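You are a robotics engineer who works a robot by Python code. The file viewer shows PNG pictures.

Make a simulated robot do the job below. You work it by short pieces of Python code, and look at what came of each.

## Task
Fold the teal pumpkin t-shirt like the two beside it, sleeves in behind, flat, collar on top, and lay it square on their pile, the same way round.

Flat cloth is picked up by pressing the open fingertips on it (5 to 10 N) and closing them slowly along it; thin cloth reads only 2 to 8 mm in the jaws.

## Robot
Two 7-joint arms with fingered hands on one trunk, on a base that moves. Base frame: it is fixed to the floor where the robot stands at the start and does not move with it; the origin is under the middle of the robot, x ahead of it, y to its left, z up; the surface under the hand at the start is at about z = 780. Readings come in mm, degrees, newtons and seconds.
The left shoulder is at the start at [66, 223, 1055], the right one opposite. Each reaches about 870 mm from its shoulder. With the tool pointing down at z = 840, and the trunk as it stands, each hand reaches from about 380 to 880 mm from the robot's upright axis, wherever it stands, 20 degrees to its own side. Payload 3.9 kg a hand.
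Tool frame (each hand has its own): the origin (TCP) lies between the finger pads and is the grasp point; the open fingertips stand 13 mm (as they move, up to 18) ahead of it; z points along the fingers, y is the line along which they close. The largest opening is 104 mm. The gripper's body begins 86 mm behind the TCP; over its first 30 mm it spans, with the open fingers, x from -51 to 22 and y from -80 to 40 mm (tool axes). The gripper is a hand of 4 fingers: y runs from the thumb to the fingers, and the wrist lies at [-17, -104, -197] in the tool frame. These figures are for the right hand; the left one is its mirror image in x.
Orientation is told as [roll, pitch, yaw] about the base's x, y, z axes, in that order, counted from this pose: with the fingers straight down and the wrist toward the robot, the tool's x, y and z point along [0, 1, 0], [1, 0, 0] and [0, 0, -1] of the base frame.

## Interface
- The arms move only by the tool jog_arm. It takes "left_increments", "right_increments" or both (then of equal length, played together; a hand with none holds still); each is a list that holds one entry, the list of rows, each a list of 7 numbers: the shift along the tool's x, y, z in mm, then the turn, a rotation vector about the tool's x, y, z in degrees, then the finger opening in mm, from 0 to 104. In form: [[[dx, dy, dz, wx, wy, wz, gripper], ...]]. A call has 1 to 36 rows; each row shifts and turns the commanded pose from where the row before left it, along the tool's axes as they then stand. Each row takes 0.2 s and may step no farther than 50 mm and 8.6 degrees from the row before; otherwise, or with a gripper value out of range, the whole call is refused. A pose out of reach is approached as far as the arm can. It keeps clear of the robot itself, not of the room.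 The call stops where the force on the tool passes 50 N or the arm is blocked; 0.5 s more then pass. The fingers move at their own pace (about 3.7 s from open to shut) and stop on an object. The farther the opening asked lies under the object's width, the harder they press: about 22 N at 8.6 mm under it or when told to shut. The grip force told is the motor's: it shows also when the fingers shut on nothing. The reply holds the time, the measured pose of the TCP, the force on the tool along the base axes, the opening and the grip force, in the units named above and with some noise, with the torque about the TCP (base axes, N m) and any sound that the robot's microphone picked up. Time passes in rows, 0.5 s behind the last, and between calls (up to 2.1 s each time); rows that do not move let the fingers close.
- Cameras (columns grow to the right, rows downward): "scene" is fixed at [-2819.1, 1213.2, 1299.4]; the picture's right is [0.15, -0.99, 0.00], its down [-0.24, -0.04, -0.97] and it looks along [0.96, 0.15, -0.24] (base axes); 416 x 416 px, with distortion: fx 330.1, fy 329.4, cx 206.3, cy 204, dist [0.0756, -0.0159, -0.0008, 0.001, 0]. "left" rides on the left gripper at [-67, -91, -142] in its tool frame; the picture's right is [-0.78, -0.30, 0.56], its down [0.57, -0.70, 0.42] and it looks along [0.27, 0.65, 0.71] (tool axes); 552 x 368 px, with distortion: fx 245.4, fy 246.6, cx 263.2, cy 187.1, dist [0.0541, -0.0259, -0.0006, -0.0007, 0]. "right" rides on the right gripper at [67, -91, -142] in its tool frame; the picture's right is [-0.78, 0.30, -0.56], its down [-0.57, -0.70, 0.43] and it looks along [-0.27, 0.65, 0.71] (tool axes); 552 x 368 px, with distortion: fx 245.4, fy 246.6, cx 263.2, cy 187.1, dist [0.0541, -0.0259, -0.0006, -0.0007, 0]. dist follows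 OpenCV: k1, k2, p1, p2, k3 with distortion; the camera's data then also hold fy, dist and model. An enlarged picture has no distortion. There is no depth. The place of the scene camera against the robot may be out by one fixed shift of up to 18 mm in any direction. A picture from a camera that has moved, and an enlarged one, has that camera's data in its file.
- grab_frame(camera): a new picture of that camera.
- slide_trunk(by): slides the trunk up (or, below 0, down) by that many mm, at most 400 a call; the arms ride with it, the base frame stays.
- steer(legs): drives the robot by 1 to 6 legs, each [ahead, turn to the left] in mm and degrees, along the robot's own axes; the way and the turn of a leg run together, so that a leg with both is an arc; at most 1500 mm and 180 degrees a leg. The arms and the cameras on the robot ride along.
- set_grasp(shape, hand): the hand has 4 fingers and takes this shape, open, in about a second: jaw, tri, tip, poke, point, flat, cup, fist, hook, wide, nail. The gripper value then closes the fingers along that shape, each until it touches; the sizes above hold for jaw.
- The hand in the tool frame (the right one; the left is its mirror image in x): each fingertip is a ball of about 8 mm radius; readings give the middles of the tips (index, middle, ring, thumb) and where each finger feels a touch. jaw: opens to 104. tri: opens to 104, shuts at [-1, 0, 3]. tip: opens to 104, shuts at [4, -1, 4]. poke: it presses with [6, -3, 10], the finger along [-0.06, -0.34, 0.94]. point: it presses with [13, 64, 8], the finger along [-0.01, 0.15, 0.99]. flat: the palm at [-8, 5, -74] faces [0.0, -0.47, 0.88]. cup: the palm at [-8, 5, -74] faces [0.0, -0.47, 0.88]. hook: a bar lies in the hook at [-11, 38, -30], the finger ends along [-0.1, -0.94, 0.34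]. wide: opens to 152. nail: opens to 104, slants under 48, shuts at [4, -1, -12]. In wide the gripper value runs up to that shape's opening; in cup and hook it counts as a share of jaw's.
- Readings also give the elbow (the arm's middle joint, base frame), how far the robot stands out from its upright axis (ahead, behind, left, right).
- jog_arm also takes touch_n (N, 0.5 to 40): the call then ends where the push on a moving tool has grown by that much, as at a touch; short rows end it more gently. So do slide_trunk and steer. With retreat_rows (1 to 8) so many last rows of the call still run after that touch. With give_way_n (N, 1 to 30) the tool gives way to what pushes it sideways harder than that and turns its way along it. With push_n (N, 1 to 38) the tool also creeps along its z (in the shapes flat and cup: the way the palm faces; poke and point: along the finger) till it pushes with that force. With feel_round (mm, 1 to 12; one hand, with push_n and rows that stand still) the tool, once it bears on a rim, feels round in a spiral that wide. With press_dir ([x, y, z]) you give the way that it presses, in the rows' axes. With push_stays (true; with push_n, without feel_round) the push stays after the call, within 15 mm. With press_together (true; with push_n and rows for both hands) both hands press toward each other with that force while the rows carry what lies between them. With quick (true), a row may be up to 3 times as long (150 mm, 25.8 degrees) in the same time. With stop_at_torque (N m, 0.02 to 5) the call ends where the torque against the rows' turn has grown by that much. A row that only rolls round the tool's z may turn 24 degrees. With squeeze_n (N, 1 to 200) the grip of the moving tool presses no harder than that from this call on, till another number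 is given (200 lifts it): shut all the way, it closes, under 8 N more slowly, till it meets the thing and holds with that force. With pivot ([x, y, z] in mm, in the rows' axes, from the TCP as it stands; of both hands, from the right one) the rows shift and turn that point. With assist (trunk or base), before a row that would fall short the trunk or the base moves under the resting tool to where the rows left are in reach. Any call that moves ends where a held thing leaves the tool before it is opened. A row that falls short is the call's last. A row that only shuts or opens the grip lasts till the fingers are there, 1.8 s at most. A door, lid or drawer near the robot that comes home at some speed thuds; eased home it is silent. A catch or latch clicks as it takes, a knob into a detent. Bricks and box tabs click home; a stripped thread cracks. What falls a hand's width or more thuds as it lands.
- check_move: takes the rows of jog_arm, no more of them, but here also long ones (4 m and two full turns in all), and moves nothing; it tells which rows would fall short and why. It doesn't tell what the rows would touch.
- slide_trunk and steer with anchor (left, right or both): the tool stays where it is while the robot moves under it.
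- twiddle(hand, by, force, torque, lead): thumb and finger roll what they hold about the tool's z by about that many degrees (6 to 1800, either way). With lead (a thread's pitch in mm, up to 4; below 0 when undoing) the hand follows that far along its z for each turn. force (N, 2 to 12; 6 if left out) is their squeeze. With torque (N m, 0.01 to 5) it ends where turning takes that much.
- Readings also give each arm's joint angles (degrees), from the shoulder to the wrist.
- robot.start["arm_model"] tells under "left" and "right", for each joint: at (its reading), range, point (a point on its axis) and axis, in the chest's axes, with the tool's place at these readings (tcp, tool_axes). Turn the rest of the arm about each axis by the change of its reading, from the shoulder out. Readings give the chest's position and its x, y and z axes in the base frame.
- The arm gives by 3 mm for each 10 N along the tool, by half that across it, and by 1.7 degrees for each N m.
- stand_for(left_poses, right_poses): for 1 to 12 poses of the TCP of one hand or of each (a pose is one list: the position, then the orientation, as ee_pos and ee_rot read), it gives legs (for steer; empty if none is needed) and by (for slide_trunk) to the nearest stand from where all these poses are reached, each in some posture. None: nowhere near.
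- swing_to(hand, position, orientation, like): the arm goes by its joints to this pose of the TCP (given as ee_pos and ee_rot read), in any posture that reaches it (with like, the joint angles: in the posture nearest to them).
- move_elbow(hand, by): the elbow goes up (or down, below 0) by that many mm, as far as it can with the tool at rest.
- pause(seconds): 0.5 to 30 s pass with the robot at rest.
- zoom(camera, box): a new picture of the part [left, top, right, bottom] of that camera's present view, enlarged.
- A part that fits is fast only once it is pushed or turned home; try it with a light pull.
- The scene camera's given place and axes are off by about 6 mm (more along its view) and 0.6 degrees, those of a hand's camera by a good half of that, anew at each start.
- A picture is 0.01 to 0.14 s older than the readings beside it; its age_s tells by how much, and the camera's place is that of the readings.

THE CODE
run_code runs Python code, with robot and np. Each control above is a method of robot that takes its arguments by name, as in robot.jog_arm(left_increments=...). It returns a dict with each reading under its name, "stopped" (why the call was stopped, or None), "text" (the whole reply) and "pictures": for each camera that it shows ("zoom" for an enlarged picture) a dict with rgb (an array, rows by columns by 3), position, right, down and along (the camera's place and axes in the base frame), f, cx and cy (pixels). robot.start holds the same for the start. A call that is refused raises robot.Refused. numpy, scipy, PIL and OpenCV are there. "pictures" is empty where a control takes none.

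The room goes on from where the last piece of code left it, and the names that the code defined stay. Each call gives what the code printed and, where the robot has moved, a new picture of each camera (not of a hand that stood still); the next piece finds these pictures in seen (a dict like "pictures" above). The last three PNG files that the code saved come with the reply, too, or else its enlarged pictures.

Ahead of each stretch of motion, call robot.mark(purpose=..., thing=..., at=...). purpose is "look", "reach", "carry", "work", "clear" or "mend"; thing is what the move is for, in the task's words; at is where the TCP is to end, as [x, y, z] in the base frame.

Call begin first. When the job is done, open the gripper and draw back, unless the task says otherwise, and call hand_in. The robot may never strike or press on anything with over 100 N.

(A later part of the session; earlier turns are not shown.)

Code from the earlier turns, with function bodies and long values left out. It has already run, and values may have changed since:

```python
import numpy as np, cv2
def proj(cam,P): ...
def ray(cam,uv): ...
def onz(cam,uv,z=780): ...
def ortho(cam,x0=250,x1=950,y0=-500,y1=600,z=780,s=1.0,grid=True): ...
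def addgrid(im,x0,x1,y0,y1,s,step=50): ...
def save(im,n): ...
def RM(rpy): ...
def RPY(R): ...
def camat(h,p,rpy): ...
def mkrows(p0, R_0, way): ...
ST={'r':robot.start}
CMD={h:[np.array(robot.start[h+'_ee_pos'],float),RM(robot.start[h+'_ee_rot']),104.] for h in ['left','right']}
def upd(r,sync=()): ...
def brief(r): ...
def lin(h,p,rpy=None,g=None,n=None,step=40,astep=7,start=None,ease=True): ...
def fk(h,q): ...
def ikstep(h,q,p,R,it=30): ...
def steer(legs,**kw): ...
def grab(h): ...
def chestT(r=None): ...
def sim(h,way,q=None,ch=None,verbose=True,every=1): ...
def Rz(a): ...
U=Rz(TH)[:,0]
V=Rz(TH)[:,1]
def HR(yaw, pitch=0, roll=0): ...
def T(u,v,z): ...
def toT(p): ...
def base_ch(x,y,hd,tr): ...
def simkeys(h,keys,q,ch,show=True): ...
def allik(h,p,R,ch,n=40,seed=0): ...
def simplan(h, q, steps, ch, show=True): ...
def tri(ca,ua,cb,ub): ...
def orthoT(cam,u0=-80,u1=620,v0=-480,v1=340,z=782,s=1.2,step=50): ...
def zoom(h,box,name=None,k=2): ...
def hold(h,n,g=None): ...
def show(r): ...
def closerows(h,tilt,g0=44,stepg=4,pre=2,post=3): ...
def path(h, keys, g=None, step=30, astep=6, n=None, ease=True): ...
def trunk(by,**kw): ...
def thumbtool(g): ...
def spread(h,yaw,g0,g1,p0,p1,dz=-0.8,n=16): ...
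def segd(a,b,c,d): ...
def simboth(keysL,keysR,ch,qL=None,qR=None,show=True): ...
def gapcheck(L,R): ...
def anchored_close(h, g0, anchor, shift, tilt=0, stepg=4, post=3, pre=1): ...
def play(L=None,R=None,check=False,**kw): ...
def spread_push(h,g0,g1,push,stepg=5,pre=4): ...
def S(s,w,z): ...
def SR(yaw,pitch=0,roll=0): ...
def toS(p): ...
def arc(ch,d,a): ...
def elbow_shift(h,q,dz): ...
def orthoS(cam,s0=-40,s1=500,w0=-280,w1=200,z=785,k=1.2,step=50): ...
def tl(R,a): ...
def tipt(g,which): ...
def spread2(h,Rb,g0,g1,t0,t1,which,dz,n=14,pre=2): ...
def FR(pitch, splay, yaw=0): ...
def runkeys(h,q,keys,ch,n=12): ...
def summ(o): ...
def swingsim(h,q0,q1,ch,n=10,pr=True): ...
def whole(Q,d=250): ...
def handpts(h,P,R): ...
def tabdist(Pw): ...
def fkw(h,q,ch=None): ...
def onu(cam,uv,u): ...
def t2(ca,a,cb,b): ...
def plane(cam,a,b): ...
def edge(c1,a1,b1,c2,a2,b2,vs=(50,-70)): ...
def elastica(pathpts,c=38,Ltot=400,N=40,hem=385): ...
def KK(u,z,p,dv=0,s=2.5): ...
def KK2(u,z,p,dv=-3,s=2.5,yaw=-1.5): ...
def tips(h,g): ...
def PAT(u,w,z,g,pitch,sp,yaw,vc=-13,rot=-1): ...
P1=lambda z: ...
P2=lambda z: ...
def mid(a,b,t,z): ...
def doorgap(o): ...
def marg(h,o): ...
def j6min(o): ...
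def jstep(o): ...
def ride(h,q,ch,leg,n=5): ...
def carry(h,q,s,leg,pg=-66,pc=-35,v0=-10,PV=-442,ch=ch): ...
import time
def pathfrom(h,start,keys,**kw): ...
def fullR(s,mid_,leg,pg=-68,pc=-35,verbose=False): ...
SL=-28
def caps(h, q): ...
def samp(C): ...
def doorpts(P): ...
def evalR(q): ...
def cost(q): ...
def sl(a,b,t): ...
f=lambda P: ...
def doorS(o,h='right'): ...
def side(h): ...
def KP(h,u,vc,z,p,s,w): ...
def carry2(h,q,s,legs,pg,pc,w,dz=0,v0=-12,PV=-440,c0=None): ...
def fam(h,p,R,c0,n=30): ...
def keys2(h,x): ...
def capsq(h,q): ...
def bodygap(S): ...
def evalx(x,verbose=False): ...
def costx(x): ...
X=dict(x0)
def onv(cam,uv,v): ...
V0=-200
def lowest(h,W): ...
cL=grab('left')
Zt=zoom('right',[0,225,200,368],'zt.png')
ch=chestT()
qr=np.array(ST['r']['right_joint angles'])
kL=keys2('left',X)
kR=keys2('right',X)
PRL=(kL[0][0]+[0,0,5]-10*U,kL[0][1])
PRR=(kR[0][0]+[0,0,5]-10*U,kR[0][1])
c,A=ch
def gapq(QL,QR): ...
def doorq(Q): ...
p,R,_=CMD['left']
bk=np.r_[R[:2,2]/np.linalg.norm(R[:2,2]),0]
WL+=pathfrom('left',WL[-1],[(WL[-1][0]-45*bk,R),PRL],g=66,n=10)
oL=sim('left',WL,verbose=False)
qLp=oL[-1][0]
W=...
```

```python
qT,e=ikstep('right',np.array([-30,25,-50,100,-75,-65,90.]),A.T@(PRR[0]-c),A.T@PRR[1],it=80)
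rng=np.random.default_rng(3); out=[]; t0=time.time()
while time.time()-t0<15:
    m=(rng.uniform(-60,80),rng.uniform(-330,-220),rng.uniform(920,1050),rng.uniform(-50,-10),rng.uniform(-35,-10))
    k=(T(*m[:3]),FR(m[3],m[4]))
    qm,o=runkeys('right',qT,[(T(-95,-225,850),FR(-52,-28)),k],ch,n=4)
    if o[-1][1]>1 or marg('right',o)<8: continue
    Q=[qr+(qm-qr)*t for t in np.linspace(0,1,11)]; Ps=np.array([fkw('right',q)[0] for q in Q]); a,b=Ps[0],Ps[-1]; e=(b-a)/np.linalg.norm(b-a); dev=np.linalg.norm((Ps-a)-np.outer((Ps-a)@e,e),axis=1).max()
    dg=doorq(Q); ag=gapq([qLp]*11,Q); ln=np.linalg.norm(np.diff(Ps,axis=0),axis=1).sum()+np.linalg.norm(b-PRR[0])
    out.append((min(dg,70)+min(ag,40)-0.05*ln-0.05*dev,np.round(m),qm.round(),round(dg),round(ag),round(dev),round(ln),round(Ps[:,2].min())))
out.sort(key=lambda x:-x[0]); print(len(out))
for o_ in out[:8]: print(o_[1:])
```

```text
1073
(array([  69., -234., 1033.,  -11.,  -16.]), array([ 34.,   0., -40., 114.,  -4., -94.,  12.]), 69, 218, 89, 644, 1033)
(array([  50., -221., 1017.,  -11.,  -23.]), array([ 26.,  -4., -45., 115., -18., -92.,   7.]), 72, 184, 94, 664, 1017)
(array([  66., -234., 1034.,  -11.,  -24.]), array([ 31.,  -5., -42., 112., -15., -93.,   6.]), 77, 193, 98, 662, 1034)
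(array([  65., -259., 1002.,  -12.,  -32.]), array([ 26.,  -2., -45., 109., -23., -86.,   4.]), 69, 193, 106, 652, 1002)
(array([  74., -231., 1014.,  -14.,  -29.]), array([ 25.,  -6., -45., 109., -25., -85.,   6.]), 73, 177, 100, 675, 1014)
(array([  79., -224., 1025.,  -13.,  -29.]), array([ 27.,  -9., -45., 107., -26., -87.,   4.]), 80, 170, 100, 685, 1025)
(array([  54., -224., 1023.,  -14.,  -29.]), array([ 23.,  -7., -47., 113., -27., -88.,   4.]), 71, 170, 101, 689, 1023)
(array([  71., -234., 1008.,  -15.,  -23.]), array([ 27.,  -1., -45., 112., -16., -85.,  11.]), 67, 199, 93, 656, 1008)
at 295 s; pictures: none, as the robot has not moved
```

```python
robot.mark(purpose='mend',thing="folded teal t-shirt's left corner",at=PRL[0].round().tolist())
rc=play(L=WL,check=True)
r=play(L=WL); print(r['left_joint angles'])
Zt=zoom('right',[0,225,200,368],None); save(orthoT(Zt,-40,320,-360,-60,800,2.4,step=20),'p.png')
k=(T(70,-232,1025),FR(-13,-22)); qm,o=runkeys('right',qT,[(T(-95,-225,850),FR(-52,-28)),k],ch,n=4)
Q=[qr+(qm-qr)*t for t in np.linspace(0,1,11)]; print(qm.round(),doorq(Q))
robot.mark(purpose='reach',thing="folded teal t-shirt's right corner",at=PRR[0].round().tolist())
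try:
    r=robot.swing_to(hand='right',position=k[0].tolist(),orientation=list(map(float,RPY(k[1]))),like=qm.tolist()); upd(r,['right']); brief(r); print(r['right_joint angles'],r['chest position'])
except robot.Refused as e: print('refused',e)
```

```text
every row is in reach
left fingertips at the last pose, as now bent (base frame): [[141.0, 92.0, 800.0], [153.0, 107.0, 794.0], [158.0, 123.0, 784.0], [136.0, 100.0, 785.0]]
t 299.0 stopped None
  left [137.8, 100.4, 789.6] [-46.9, -59.7, 5.4] F [-0.2, 0.0, 0.8] open 66.7 grip 0.0 elb [24.0, 513.0, 958.9]
  right [259.6, -126.0, 1264.5] [11.6, -2.2, -52.6] F [-0.2, -0.2, -0.1] open 49.8 grip 0.0 elb [-168.1, -226.9, 1424.1]
[-9.7, 40.4, -67.5, 91.3, -109.5, -81.2, 157.2]
[ 30.  -3. -43. 112. -14. -90.   9.] 71.74536144664916
t 301.6 stopped None
  left [137.9, 100.3, 789.6] [-46.8, -59.8, 5.4] F [0.0, 0.0, 0.8] open 66.7 grip 0.1 elb [24.0, 513.0, 958.9]
  right [286.3, -24.3, 1025.0] [-21.9, -13.0, 5.3] F [-0.1, 0.0, -0.2] open 49.8 grip 0.0 elb [-76.0, -236.9, 1086.1]
[58.9, 31.3, -64.9, 119.5, 15.8, -86.5, 47.7] [-206.6, 198.6, 1194.8]
at 302 s; pictures: scene, right, left, p.png
```

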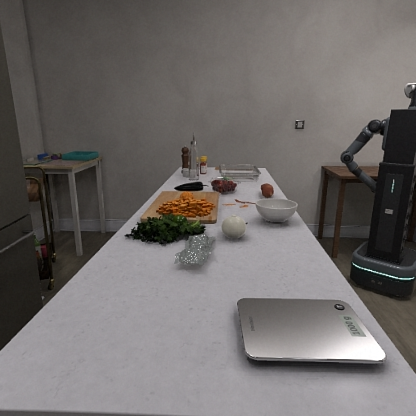

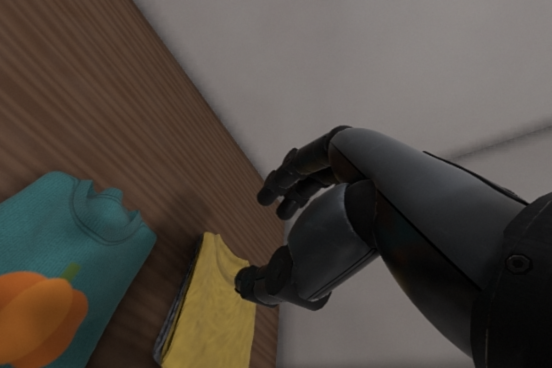

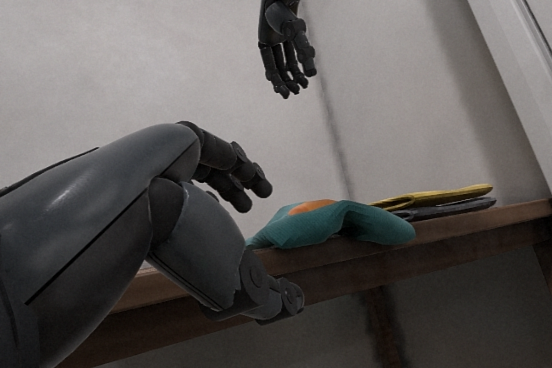

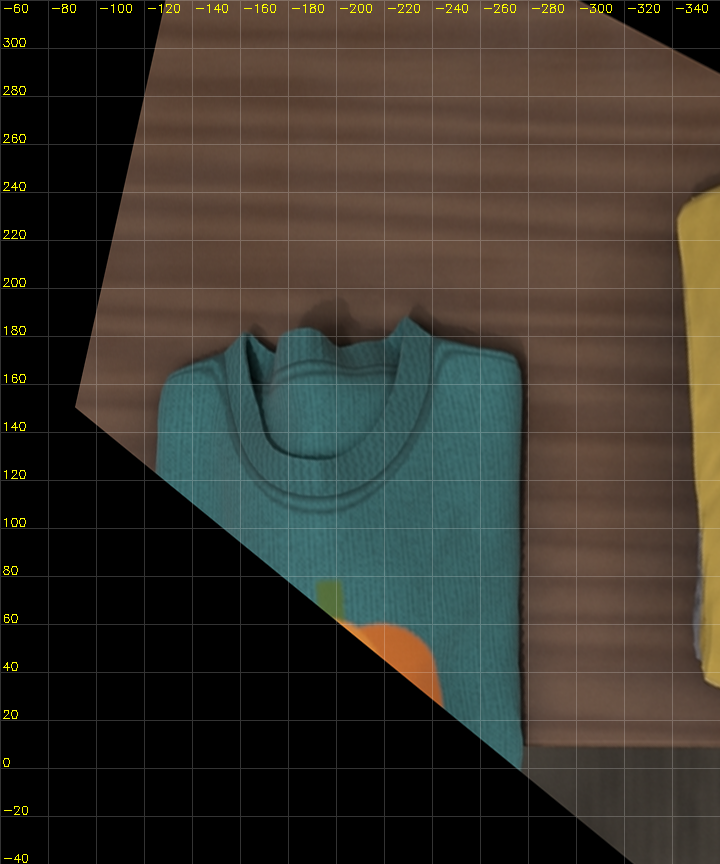

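```python
cL=grab('left'); cR=grab('right')
Za=zoom('left',[235,170,435,300],'za.png'); Zb=zoom('right',[0,160,220,368],'zb.png')
save(orthoT(cR,-80,240,-330,-70,800,2.6,step=20),'p.png')
print(toT(Za['position']).round(),toT(Zb['position']).round())
```

```text
[-238.  -36.  785.] [ -42. -116. 1108.]
at 302 s; pictures: za.png, zb.png, p.png
```

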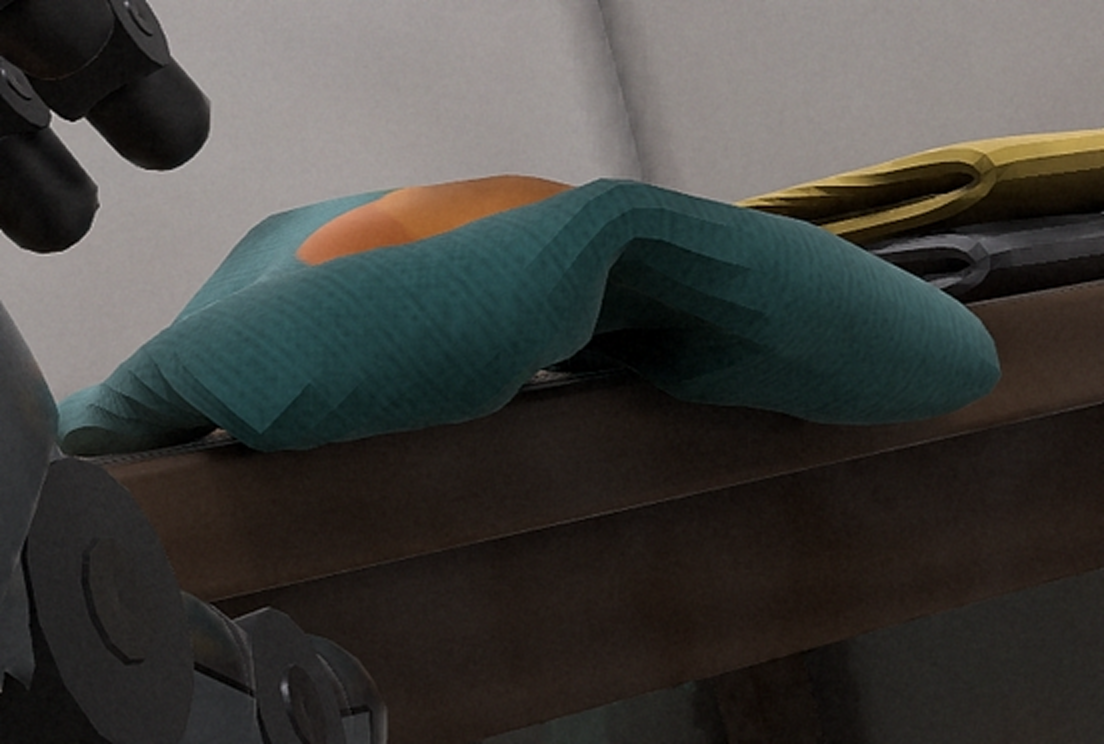

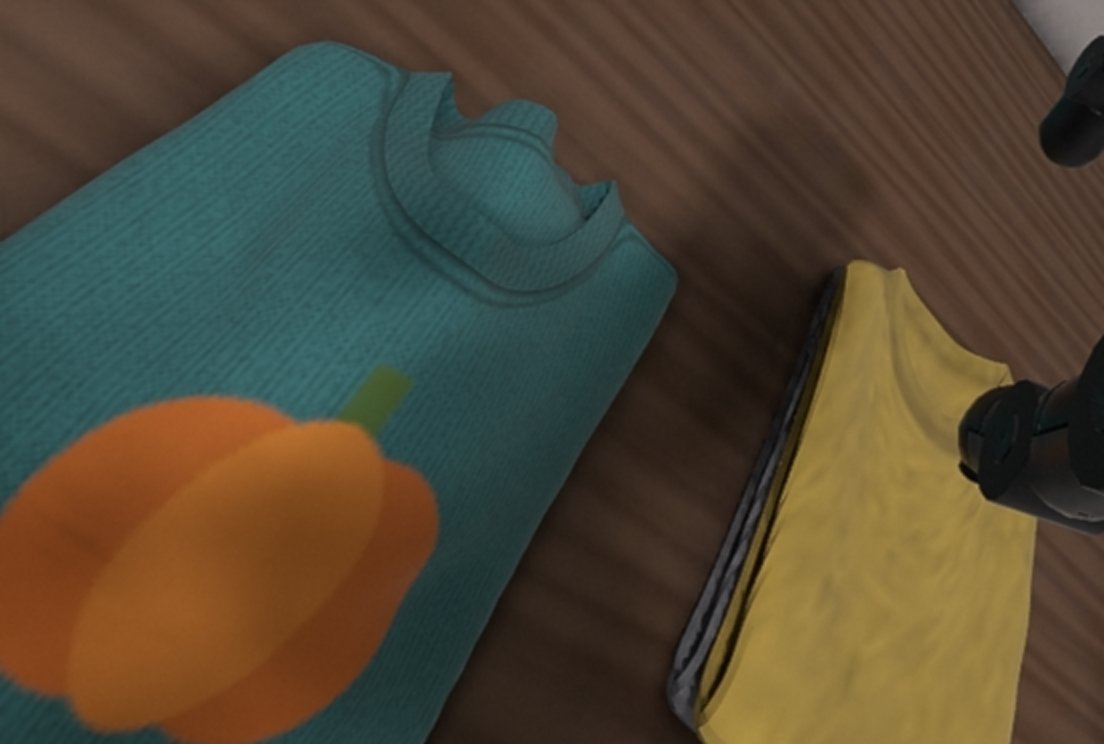

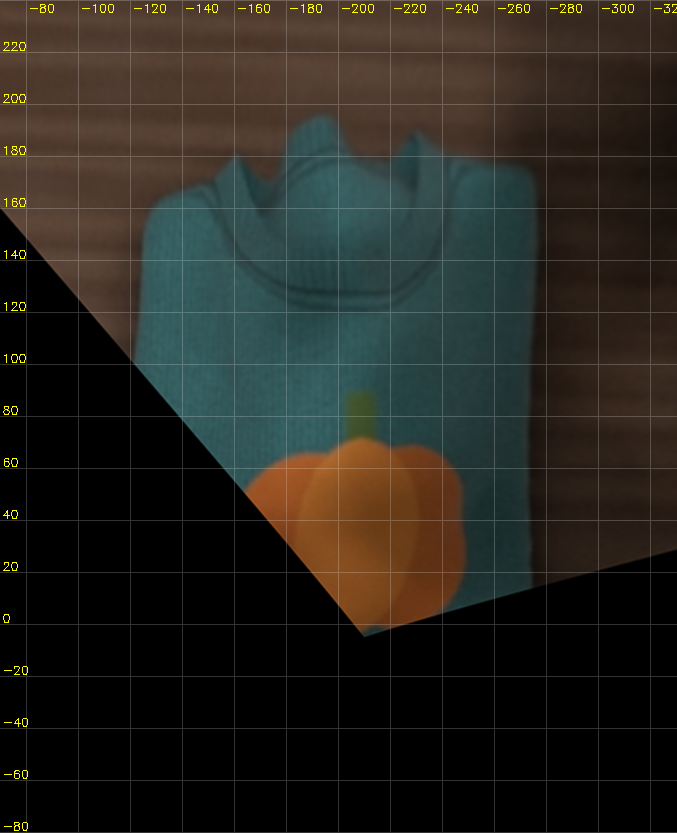

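```python
ch=chestT(); c,A=ch; ql=np.array(ST['r']['left_joint angles']); qr=np.array(ST['r']['right_joint angles'])
print('corners',f(onu(Za,np.array([(265,430),(1000,370),(625,215),(270,450),(870,424),(250,300),(880,255)])/2,-40)))
for dzE in (0,-60,-120,-160):
    q=elbow_shift('right',qr,dzE) if dzE else qr
    W=path('right',[(T(-20,-232,945),FR(-32,-25)),(T(-85,-222,850),FR(-52,-28)),PRR],g=66,step=26); o=sim('right',W,q=q,verbose=False); Q=[a[0] for a in o]
    _,o2=runkeys('right',Q[-1],kR[1:],ch,n=5)
    print(dzE,q.round(),len(W),'marg %.0f'%marg('right',o),Q[-1].round(),'door %.0f'%doorq(Q),'gap %.0f'%gapq([ql]*len(Q),Q),'| carry: err %.0f marg %.0f door %.0f step %.0f'%(max(a[1] for a in o2),marg('right',o2),doorS(o2),jstep(o2)),o2[-6][0].round())
```

```text
corners [[-40.0, -117.0, 781.0], [-40.0, -264.0, 768.0], [-40.0, -191.0, 806.0], [-40.0, -118.0, 778.0], [-40.0, -231.0, 764.0], [-40.0, -119.0, 800.0], [-40.0, -244.0, 792.0]]
0 [ 59.  31. -65. 120.  16. -86.  48.] 14 marg 14 [ 23.  36. -95.  91. -84. -82. 115.] door 49 gap 22 | carry: err 0 marg 28 door 15 step 17 [  25.   41.  -50.   72. -106.  -37.  144.]
-60 [ 48.  22. -56. 117.   7. -90.  35.] 14 marg 15 [ 12.  35. -82.  91. -95. -72. 115.] door 74 gap 22 | carry: err 0 marg 2 door 28 step 21 [  9. -18.  15.  72. -62.  31.  28.]
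-120 [ 35.   5. -47. 114.  -7. -91.  17.] 14 marg 17 [  -2.   32.  -65.   91. -110.  -59.  118.] door 162 gap 22 | carry: err 0 marg 15 door 48 step 15 [  6.  -8.  -1.  75. -36.  21.  15.]
-160 [ 25. -10. -40. 111. -20. -88.   2.] 14 marg 15 [ -11.   27.  -54.   92. -122.  -51.  122.] door 242 gap 22 | carry: err 0 marg 7 door 48 step 30 [  5.   0. -11.  80.  -8.  15.  -5.]
at 302 s; pictures: none, as the robot has not moved
```

```python
PRR=(PRR[0]+5*V-np.array([0,0,6]),PRR[1])
robot.mark(purpose='reach',thing="folded teal t-shirt's right corner",at=PRR[0].round().tolist())
r=robot.move_elbow(hand='right',by=-125); upd(r); brief(r); print(r['right_joint angles'])
W=path('right',[(T(-20,-230,945),FR(-32,-25)),(T(-85,-218,850),FR(-52,-28)),PRR],g=70,step=26); o=sim('right',W,verbose=False); Q=[a[0] for a in o]
_,o2=runkeys('right',Q[-1],kR[1:],ch,n=5)
g_=gapq([ql]*len(Q),Q); print(Q[-1].round(),'door %.0f'%doorq(Q),'gap %.0f'%g_,'| carry: marg %.0f door %.0f'%(marg('right',o2),doorS(o2)))
print([(toT(p+R@[0,-43,3])[[0,2]].round().tolist()) for p,R,g in W[::2]])
rc=play(R=W,check=True)
if 'every row' in rc['text'] and g_>5 and doorq(Q)>50:
    r=play(R=W); print(r['right_joint angles'])
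```

```text
t 302.9 stopped None
  left [138.0, 101.4, 789.5] [-46.9, -59.8, 5.5] F [-0.1, 0.2, 0.8] open 66.7 grip 0.0 elb [23.1, 513.0, 960.1]
  right [286.4, -23.7, 1024.8] [-21.9, -12.7, 5.4] F [0.1, -0.3, -0.5] open 49.8 grip 0.0 elb [-99.1, -96.9, 962.1]
[32.7, 2.2, -45.0, 113.2, -9.6, -90.7, 13.8]
[  -4.   30.  -63.   89. -113.  -58.  119.] door 180 gap 19 | carry: marg 17 door 48
[[19.0, 1002.0], [-8.0, 973.0], [-40.0, 937.0], [-76.0, 894.0], [-103.0, 848.0], [-109.0, 803.0], [-98.0, 764.0]]
every row is in reach
right fingertips at the last pose, as now bent (base frame): [[165.0, -5.0, 811.0], [158.0, -24.0, 816.0], [149.0, -42.0, 823.0], [127.0, -16.0, 756.0]]
t 306.2 stopped None
  left [138.0, 100.5, 789.5] [-46.8, -59.8, 5.4] F [0.1, 0.2, 0.7] open 66.7 grip 0.0 elb [23.2, 512.9, 958.9]
  right [142.1, -13.4, 787.3] [-27.9, -60.1, 5.4] F [0.2, -0.2, -0.6] open 69.6 grip 0.0 elb [-319.9, -143.0, 935.0]
[0.3, 31.5, -67.8, 89.3, -108.3, -61.8, 117.6]
at 306 s; pictures: scene, right
```

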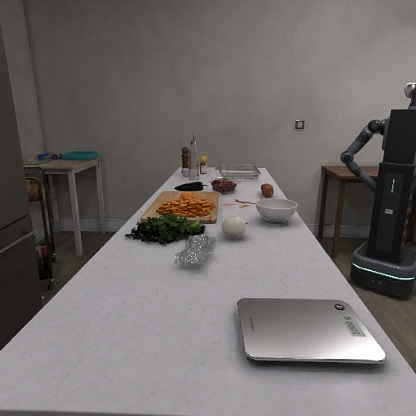

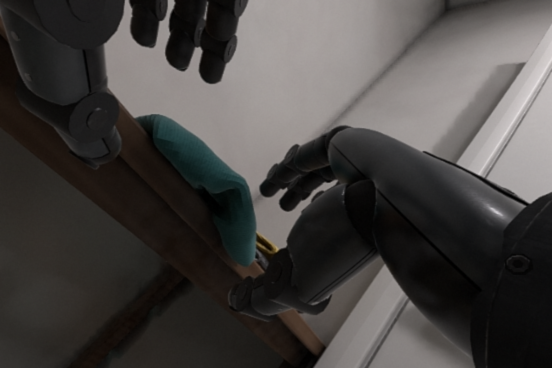

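```python
Zb=zoom('right',[90,100,330,290],'zb.png'); cL=grab('left'); save(cv2.resize(cL['rgb'],None,fx=2,fy=2,interpolation=cv2.INTER_CUBIC),'l.png')
print(toT(Zb['position']).round())
for h in CMD:
    r=ST['r']; p=np.array(r[h+'_ee_pos']); R=RM(r[h+'_ee_rot']); print(h,toT(p).round(),[toT(p+R@np.array(t)).round().tolist() for t in r[h+'_fingertips']])
```

```text
[-199.  -81.  755.]
left [-66. -94. 790.] [[-51.0, -104.0, 827.0], [-36.0, -88.0, 820.0], [-25.0, -70.0, 813.0], [-84.0, -96.0, 752.0]]
right [ -72. -208.  787.] [[-43.0, -200.0, 819.0], [-52.0, -220.0, 825.0], [-64.0, -237.0, 831.0], [-92.0, -210.0, 747.0]]
at 306 s; pictures: zb.png, l.png
```

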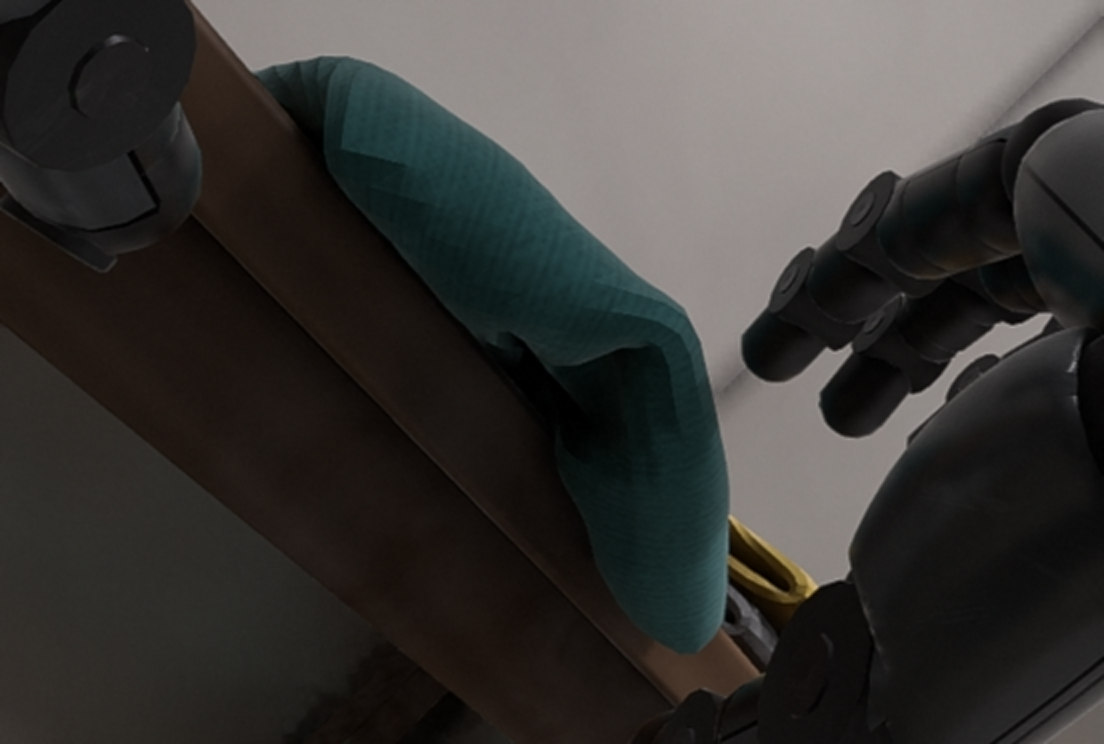

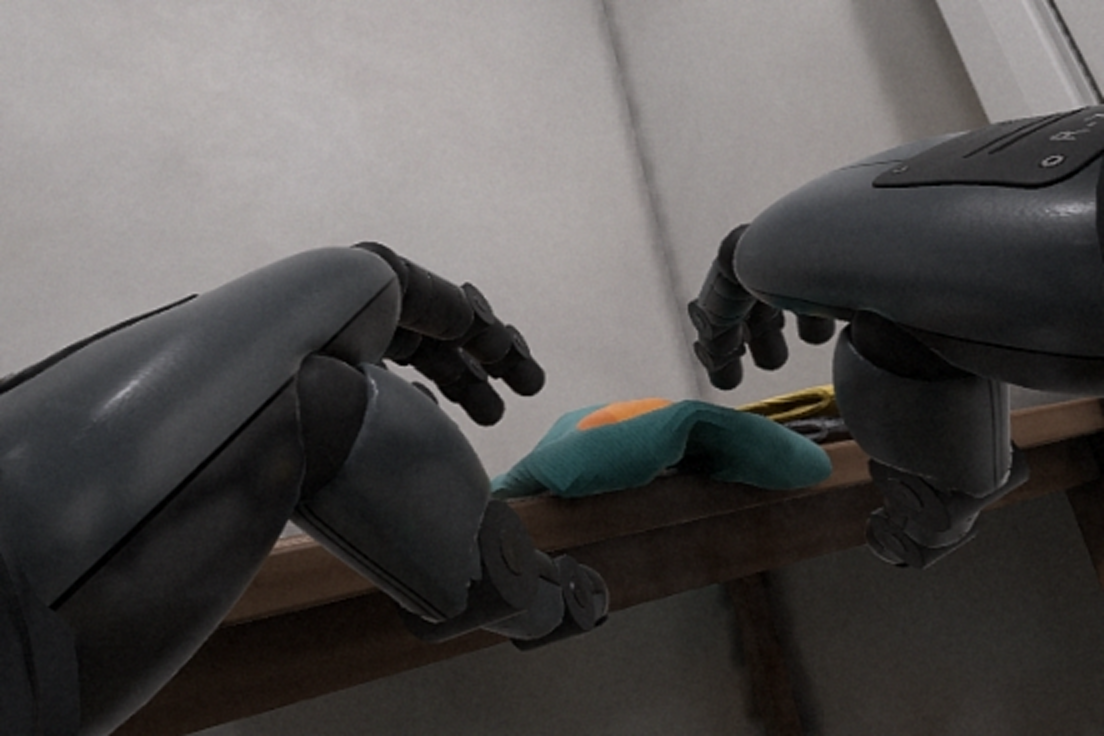

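```python
print('Lcorner',t2(Za,(265,432),Zb,(343,148)),'arch',t2(Za,(635,237),Zb,(658,346)),'Rcorner',t2(Za,(998,372),Zb,(700,648)))
for u in (-50,-40,-30,-20):
    print(u,'L:',f(onu(Za,np.array([(265,432),(998,372)])/2,u)),'R:',f(onu(Zb,np.array([(343,148),(700,648),(620,600),(727,520)])/2,u)))
print('edges L',f(onu(Za,np.array([(110,465),(1100,283)])/2,-2)),'R',f(onu(Zb,np.array([(195,10),(755,668)])/2,8)))
# thumb of the right hand as the left camera sees it
r=ST['r']; pr=np.array(r['right_ee_pos'])+RM(r['right_ee_rot'])@np.array(r['right_fingertips'][0]); print('right index in left cam',proj(cL,pr)*2)
pl_=np.array(r['left_ee_pos'])+RM(r['left_ee_rot'])@np.array(r['left_fingertips'][3]); print('left thumb in right zoom',proj(Zb,pl_)*2)
```

```text
Lcorner (array([ -29., -121.,  780.]), np.float64(1.4)) arch (array([ -52., -179.,  799.]), np.float64(5.8)) Rcorner (array([ -58., -237.,  769.]), np.float64(7.8))
-50 L: [[-50.0, -113.0, 781.0], [-50.0, -252.0, 769.0]] R: [[-50.0, -116.0, 776.0], [-50.0, -240.0, 768.0], [-50.0, -214.0, 763.0], [-50.0, -220.0, 789.0]]
-40 L: [[-40.0, -117.0, 781.0], [-40.0, -263.0, 768.0]] R: [[-40.0, -118.0, 778.0], [-40.0, -251.0, 769.0], [-40.0, -223.0, 763.0], [-40.0, -229.0, 791.0]]
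-30 L: [[-30.0, -121.0, 780.0], [-30.0, -275.0, 767.0]] R: [[-30.0, -121.0, 779.0], [-30.0, -262.0, 770.0], [-30.0, -232.0, 764.0], [-30.0, -239.0, 794.0]]
-20 L: [[-20.0, -125.0, 780.0], [-20.0, -286.0, 766.0]] R: [[-20.0, -123.0, 780.0], [-20.0, -272.0, 771.0], [-20.0, -241.0, 764.0], [-20.0, -248.0, 796.0]]
edges L [[-2.0, -103.0, 779.0], [-2.0, -345.0, 780.0]] R [[8.0, -96.0, 780.0], [8.0, -326.0, 782.0]]
right index in left cam [707.4807991  383.31524161]
left thumb in right zoom [ 94.88081755 163.42203166]
at 306 s; pictures: none, as the robot has not moved
```

```python
GL=(T(-10,-146,791),FR(-61,-48)); GR=(T(-2,-246,790),FR(-61,-27))
WL=lin('left',*GL,g=72,n=6); WR=lin('right',*GR,g=72,n=6)
oL=sim('left',WL,verbose=False); oR=sim('right',WR,verbose=False); print('gap',gapq([a[0] for a in oL],[a[0] for a in oR]).round(),oL[-1][0].round(),oR[-1][0].round())
rc=play(L=WL,R=WR,check=True)
if 'every row' in rc['text']:
    robot.mark(purpose='reach',thing="folded teal t-shirt's two fold corners",at=GL[0].round().tolist())
    r=play(L=WL,R=WR,touch_n=4)
    if not r['stopped']:
        gs=[64,56,48,40,32,25,18,12,0,0,0,0]
        r=play(L=[(GL[0]+[0,0,-3*min(1,(i+1)/6)],GL[1],g) for i,g in enumerate(gs)],R=[(GR[0]+[0,0,-2*min(1,(i+1)/6)],GR[1],g) for i,g in enumerate(gs)])
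    print(r['left_fingertips'],r['right_fingertips'])
    Za=zoom('left',[200,130,440,300],'za.png'); Zb=zoom('right',[70,90,330,290],'zb.png')
```

```text
gap 12.0 [  -2.   37.  -64.   86. -106.  -75.  159.] [   9.   27.  -64.   81. -105.  -56.  122.]
every row is in reach
left fingertips at the last pose, as now bent (base frame): [[215.0, 45.0, 828.0], [227.0, 61.0, 820.0], [238.0, 79.0, 813.0], [181.0, 50.0, 752.0]]
right fingertips at the last pose, as now bent (base frame): [[243.0, -35.0, 822.0], [236.0, -55.0, 828.0], [227.0, -75.0, 834.0], [197.0, -49.0, 750.0]]
t 309.9 stopped None
  left [199.2, 53.2, 790.2] [-47.8, -60.9, 5.2] F [-0.3, 0.4, 0.5] open 72.3 grip 0.1 elb [52.9, 479.1, 947.9]
  right [215.7, -46.0, 790.1] [-27.1, -60.8, 5.3] F [0.1, -0.4, -0.5] open 71.6 grip 0.0 elb [-267.9, -150.9, 932.1]
t 314.8 stopped None
  left [199.5, 53.1, 788.5] [-47.9, -61.2, 5.3] F [0.9, 0.3, 5.3] open 11.2 grip 22.2 elb [53.0, 478.1, 947.1]
  right [215.5, -45.4, 788.0] [-27.1, -60.9, 5.3] F [0.5, -0.6, 0.9] open 12.9 grip 22.0 elb [-267.1, -150.0, 931.0]
[[-7.3, 13.7, 3.4], [10.5, 14.2, 3.1], [31.3, 13.2, 0.7], [-0.8, -6.0, -0.2]] [[6.9, 16.0, 3.9], [-11.5, 15.4, 4.3], [-29.8, 10.6, 0.8], [1.6, -7.1, 0.1]]
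at 315 s; pictures: scene, right, left, za.png, zb.png
```

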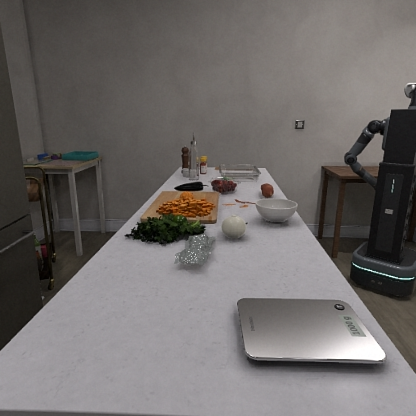

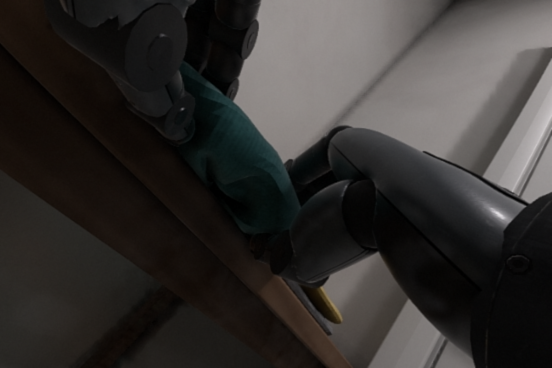

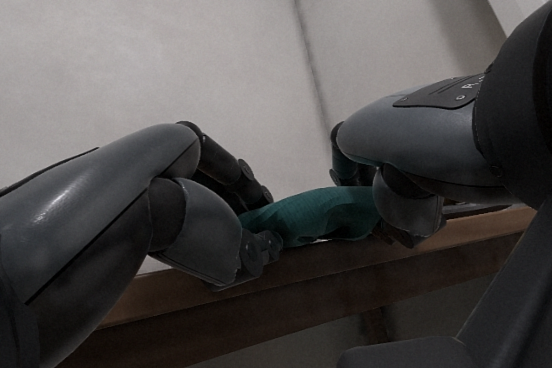

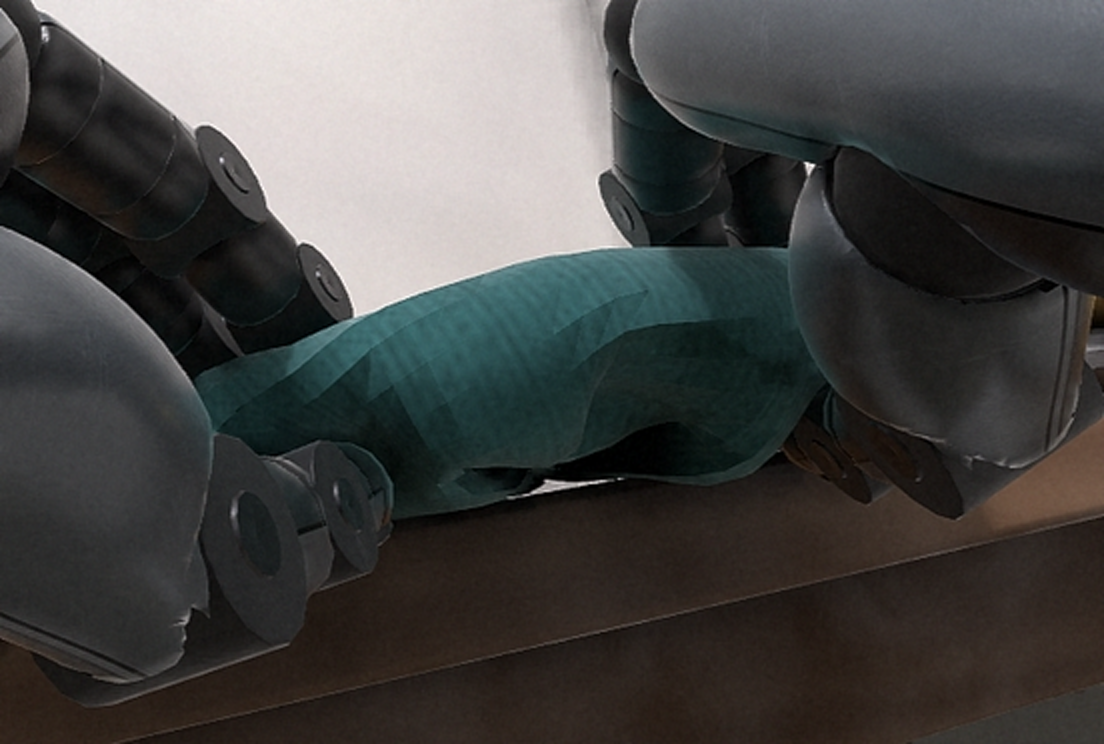

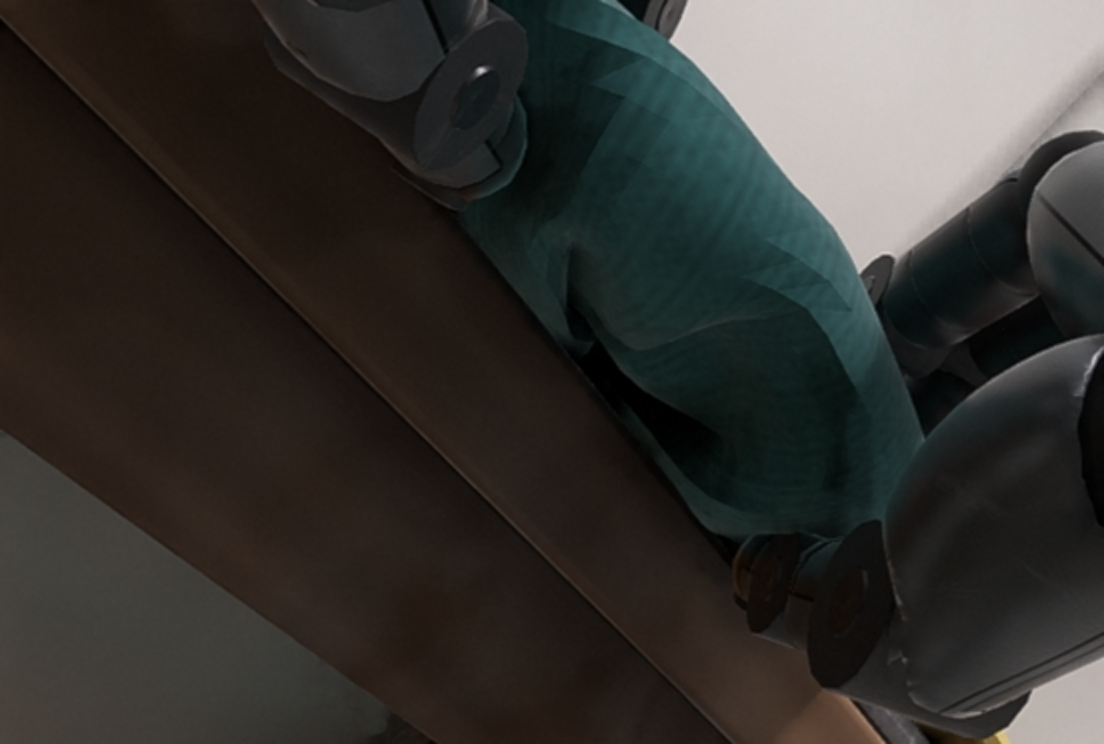

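```python
def KC(u,vc,z,p,w,yaw=0):
    d=w*np.sin(np.radians(yaw))
    return (T(u-d,vc+w,z),FR(p,-48,yaw)),(T(u+8+d,vc-w,z),FR(p,-27,yaw))
VC2=-196
k=KC(-2,VC2,818,-58,54)
robot.mark(purpose='mend',thing="pull the pleat out of the folded teal t-shirt",at=k[0][0].round().tolist())
r=play(L=lin('left',*k[0],n=4),R=lin('right',*k[1],n=4))
k=KC(4,VC2,834,-56,76)
r=play(L=lin('left',*k[0],n=11,ease=False),R=lin('right',*k[1],n=11,ease=False),touch_n=2.5)
print([toT(CMD[h][0]).round() for h in CMD])
Za=zoom('left',[200,130,470,330],'za.png'); Zb=zoom('right',[40,60,330,320],'zb.png')
```

```text
t 316.2 stopped None
  left [206.6, 58.4, 816.4] [-47.7, -57.7, 5.1] F [0.0, -0.6, 0.6] open 10.2 grip 21.8 elb [57.0, 497.9, 960.0]
  right [223.7, -49.0, 817.4] [-27.3, -58.2, 5.4] F [0.0, 0.1, -0.4] open 10.9 grip 21.8 elb [-275.0, -155.0, 933.9]
t 317.6 stopped stopped in row 4 (right hand): the force on the tool changed by as much as was asked; the commanded pose now lies on the row's line, as far along as the tool got
  left [207.5, 62.5, 821.0] [-47.8, -57.1, 5.2] F [0.2, -2.4, 0.6] open 10.2 grip 22.4 elb [56.9, 503.9, 963.9]
  right [225.1, -52.3, 822.0] [-27.4, -57.8, 5.6] F [0.0, 1.9, -1.0] open 10.2 grip 22.3 elb [-275.9, -156.9, 934.8]
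[array([  -0., -138.,  821.]), array([   7., -254.,  822.])]
at 318 s; pictures: scene, right, left, za.png, zb.png
```

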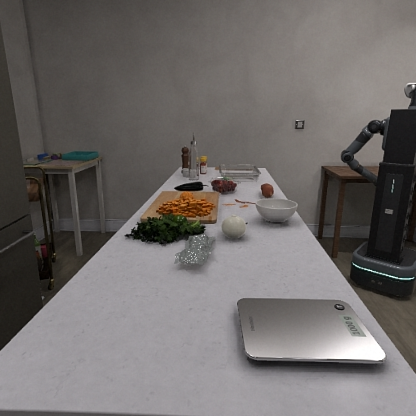

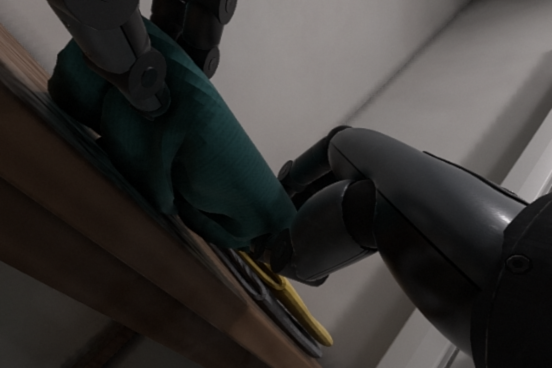

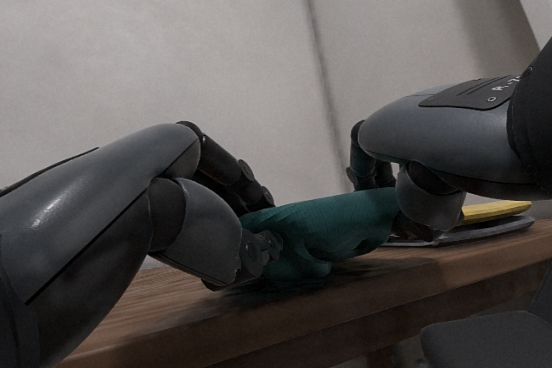

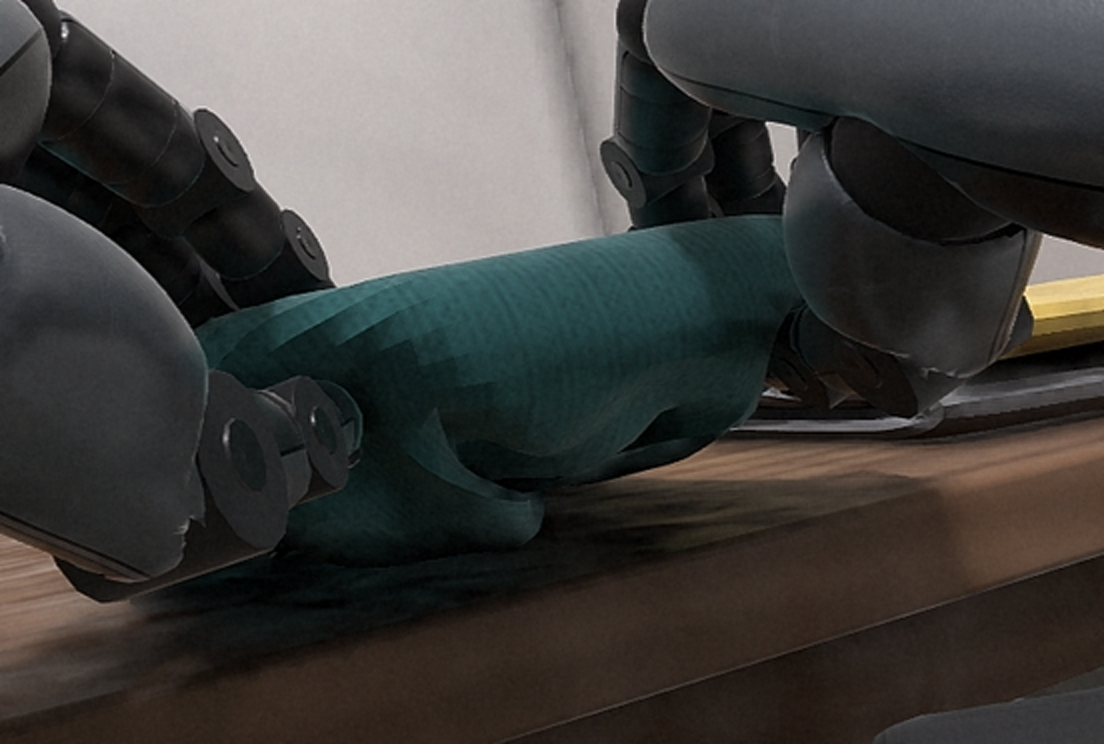

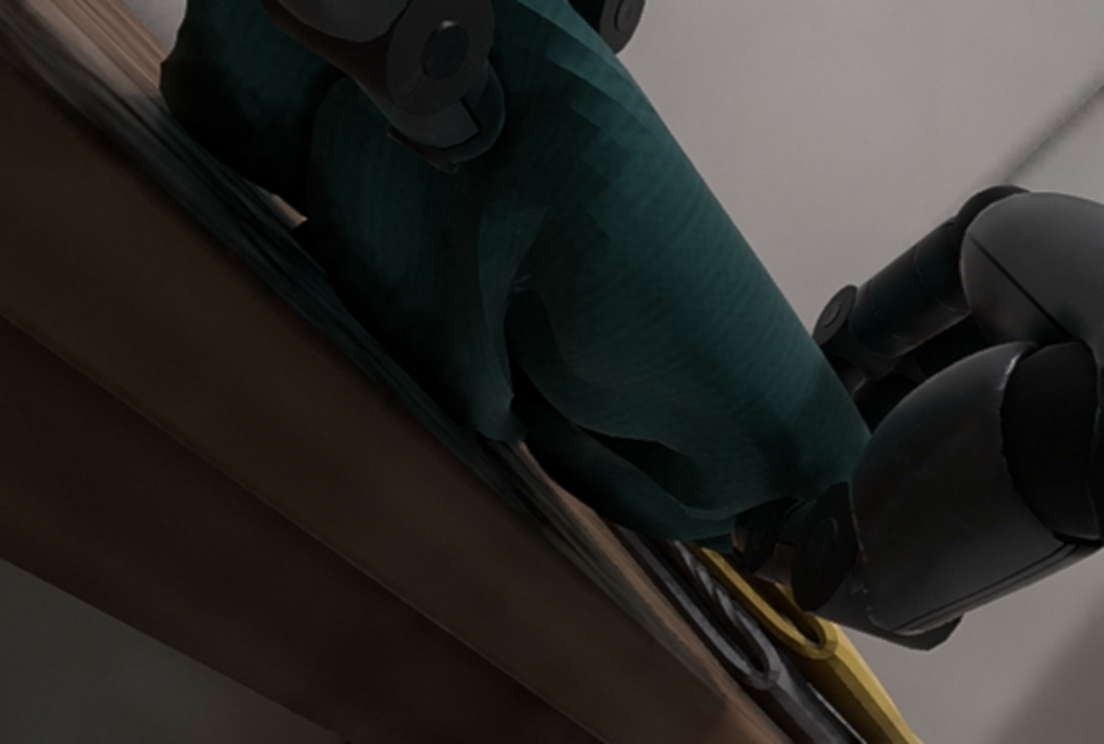

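```python
WW=57.5
ks=[KC(25,VC2,880,-50,WW),KC(75,VC2,960,-40,WW),KC(110,VC2-8,1025,-36,WW)]
WL=path('left',[k[0] for k in ks],g=0,n=15); WR=path('right',[k[1] for k in ks],g=0,n=15)
oL=sim('left',WL,verbose=False); oR=sim('right',WR,verbose=False); print('gap',gapq([a[0] for a in oL],[a[0] for a in oR]).round(),summ(oL),'\n',summ(oR),marg('left',oL),marg('right',oR))
rc=play(L=WL,R=WR,check=True)
if 'every row' in rc['text']:
    robot.mark(purpose='carry',thing="folded teal t-shirt",at=WL[-1][0].round().tolist())
    r=play(L=WL,R=WR); print(r['left_joint angles'],r['right_joint angles'])
    cL=grab('left'); cR=grab('right')
    save(cv2.resize(cL['rgb'],None,fx=2,fy=2,interpolation=cv2.INTER_CUBIC),'l.png'); save(cv2.resize(cR['rgb'],None,fx=2,fy=2,interpolation=cv2.INTER_CUBIC),'r.png')
```

```text
gap 24.0 err 0 j1 -6 j2min 43 j4 98..135 j6 -70..-56 j7 128..155 elb y 509..552 z 968 
 err 0 j1 6 j2min 9 j4 91..108 j6 -61..-41 j7 31..109 elb y -155..-118 z 920 9.089299714192862 32.36965857084759
every row is in reach
left fingertips at the last pose, as now bent (base frame): [[328.0, 57.0, 1035.0], [334.0, 71.0, 1024.0], [336.0, 87.0, 1013.0], [313.0, 63.0, 1021.0]]
right fingertips at the last pose, as now bent (base frame): [[354.0, -43.0, 1026.0], [350.0, -61.0, 1033.0], [340.0, -77.0, 1040.0], [333.0, -51.0, 1019.0]]
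t 321.0 stopped None
  left [317.1, 64.4, 1024.5] [-47.8, -36.1, 5.1] F [0.5, -1.7, 0.4] open 9.9 grip 21.8 elb [114.9, 548.0, 1037.3]
  right [338.2, -48.9, 1023.6] [-26.9, -35.8, 5.2] F [-0.7, 1.4, -0.6] open 8.9 grip 21.6 elb [-130.9, -143.0, 959.1]
[-0.7, 60.7, -39.2, 135.1, -44.4, -56.8, 127.3] [30.8, 13.2, -51.3, 107.4, -27.2, -63.1, 35.4]
at 322 s; pictures: scene, right, left, l.png, r.png
```

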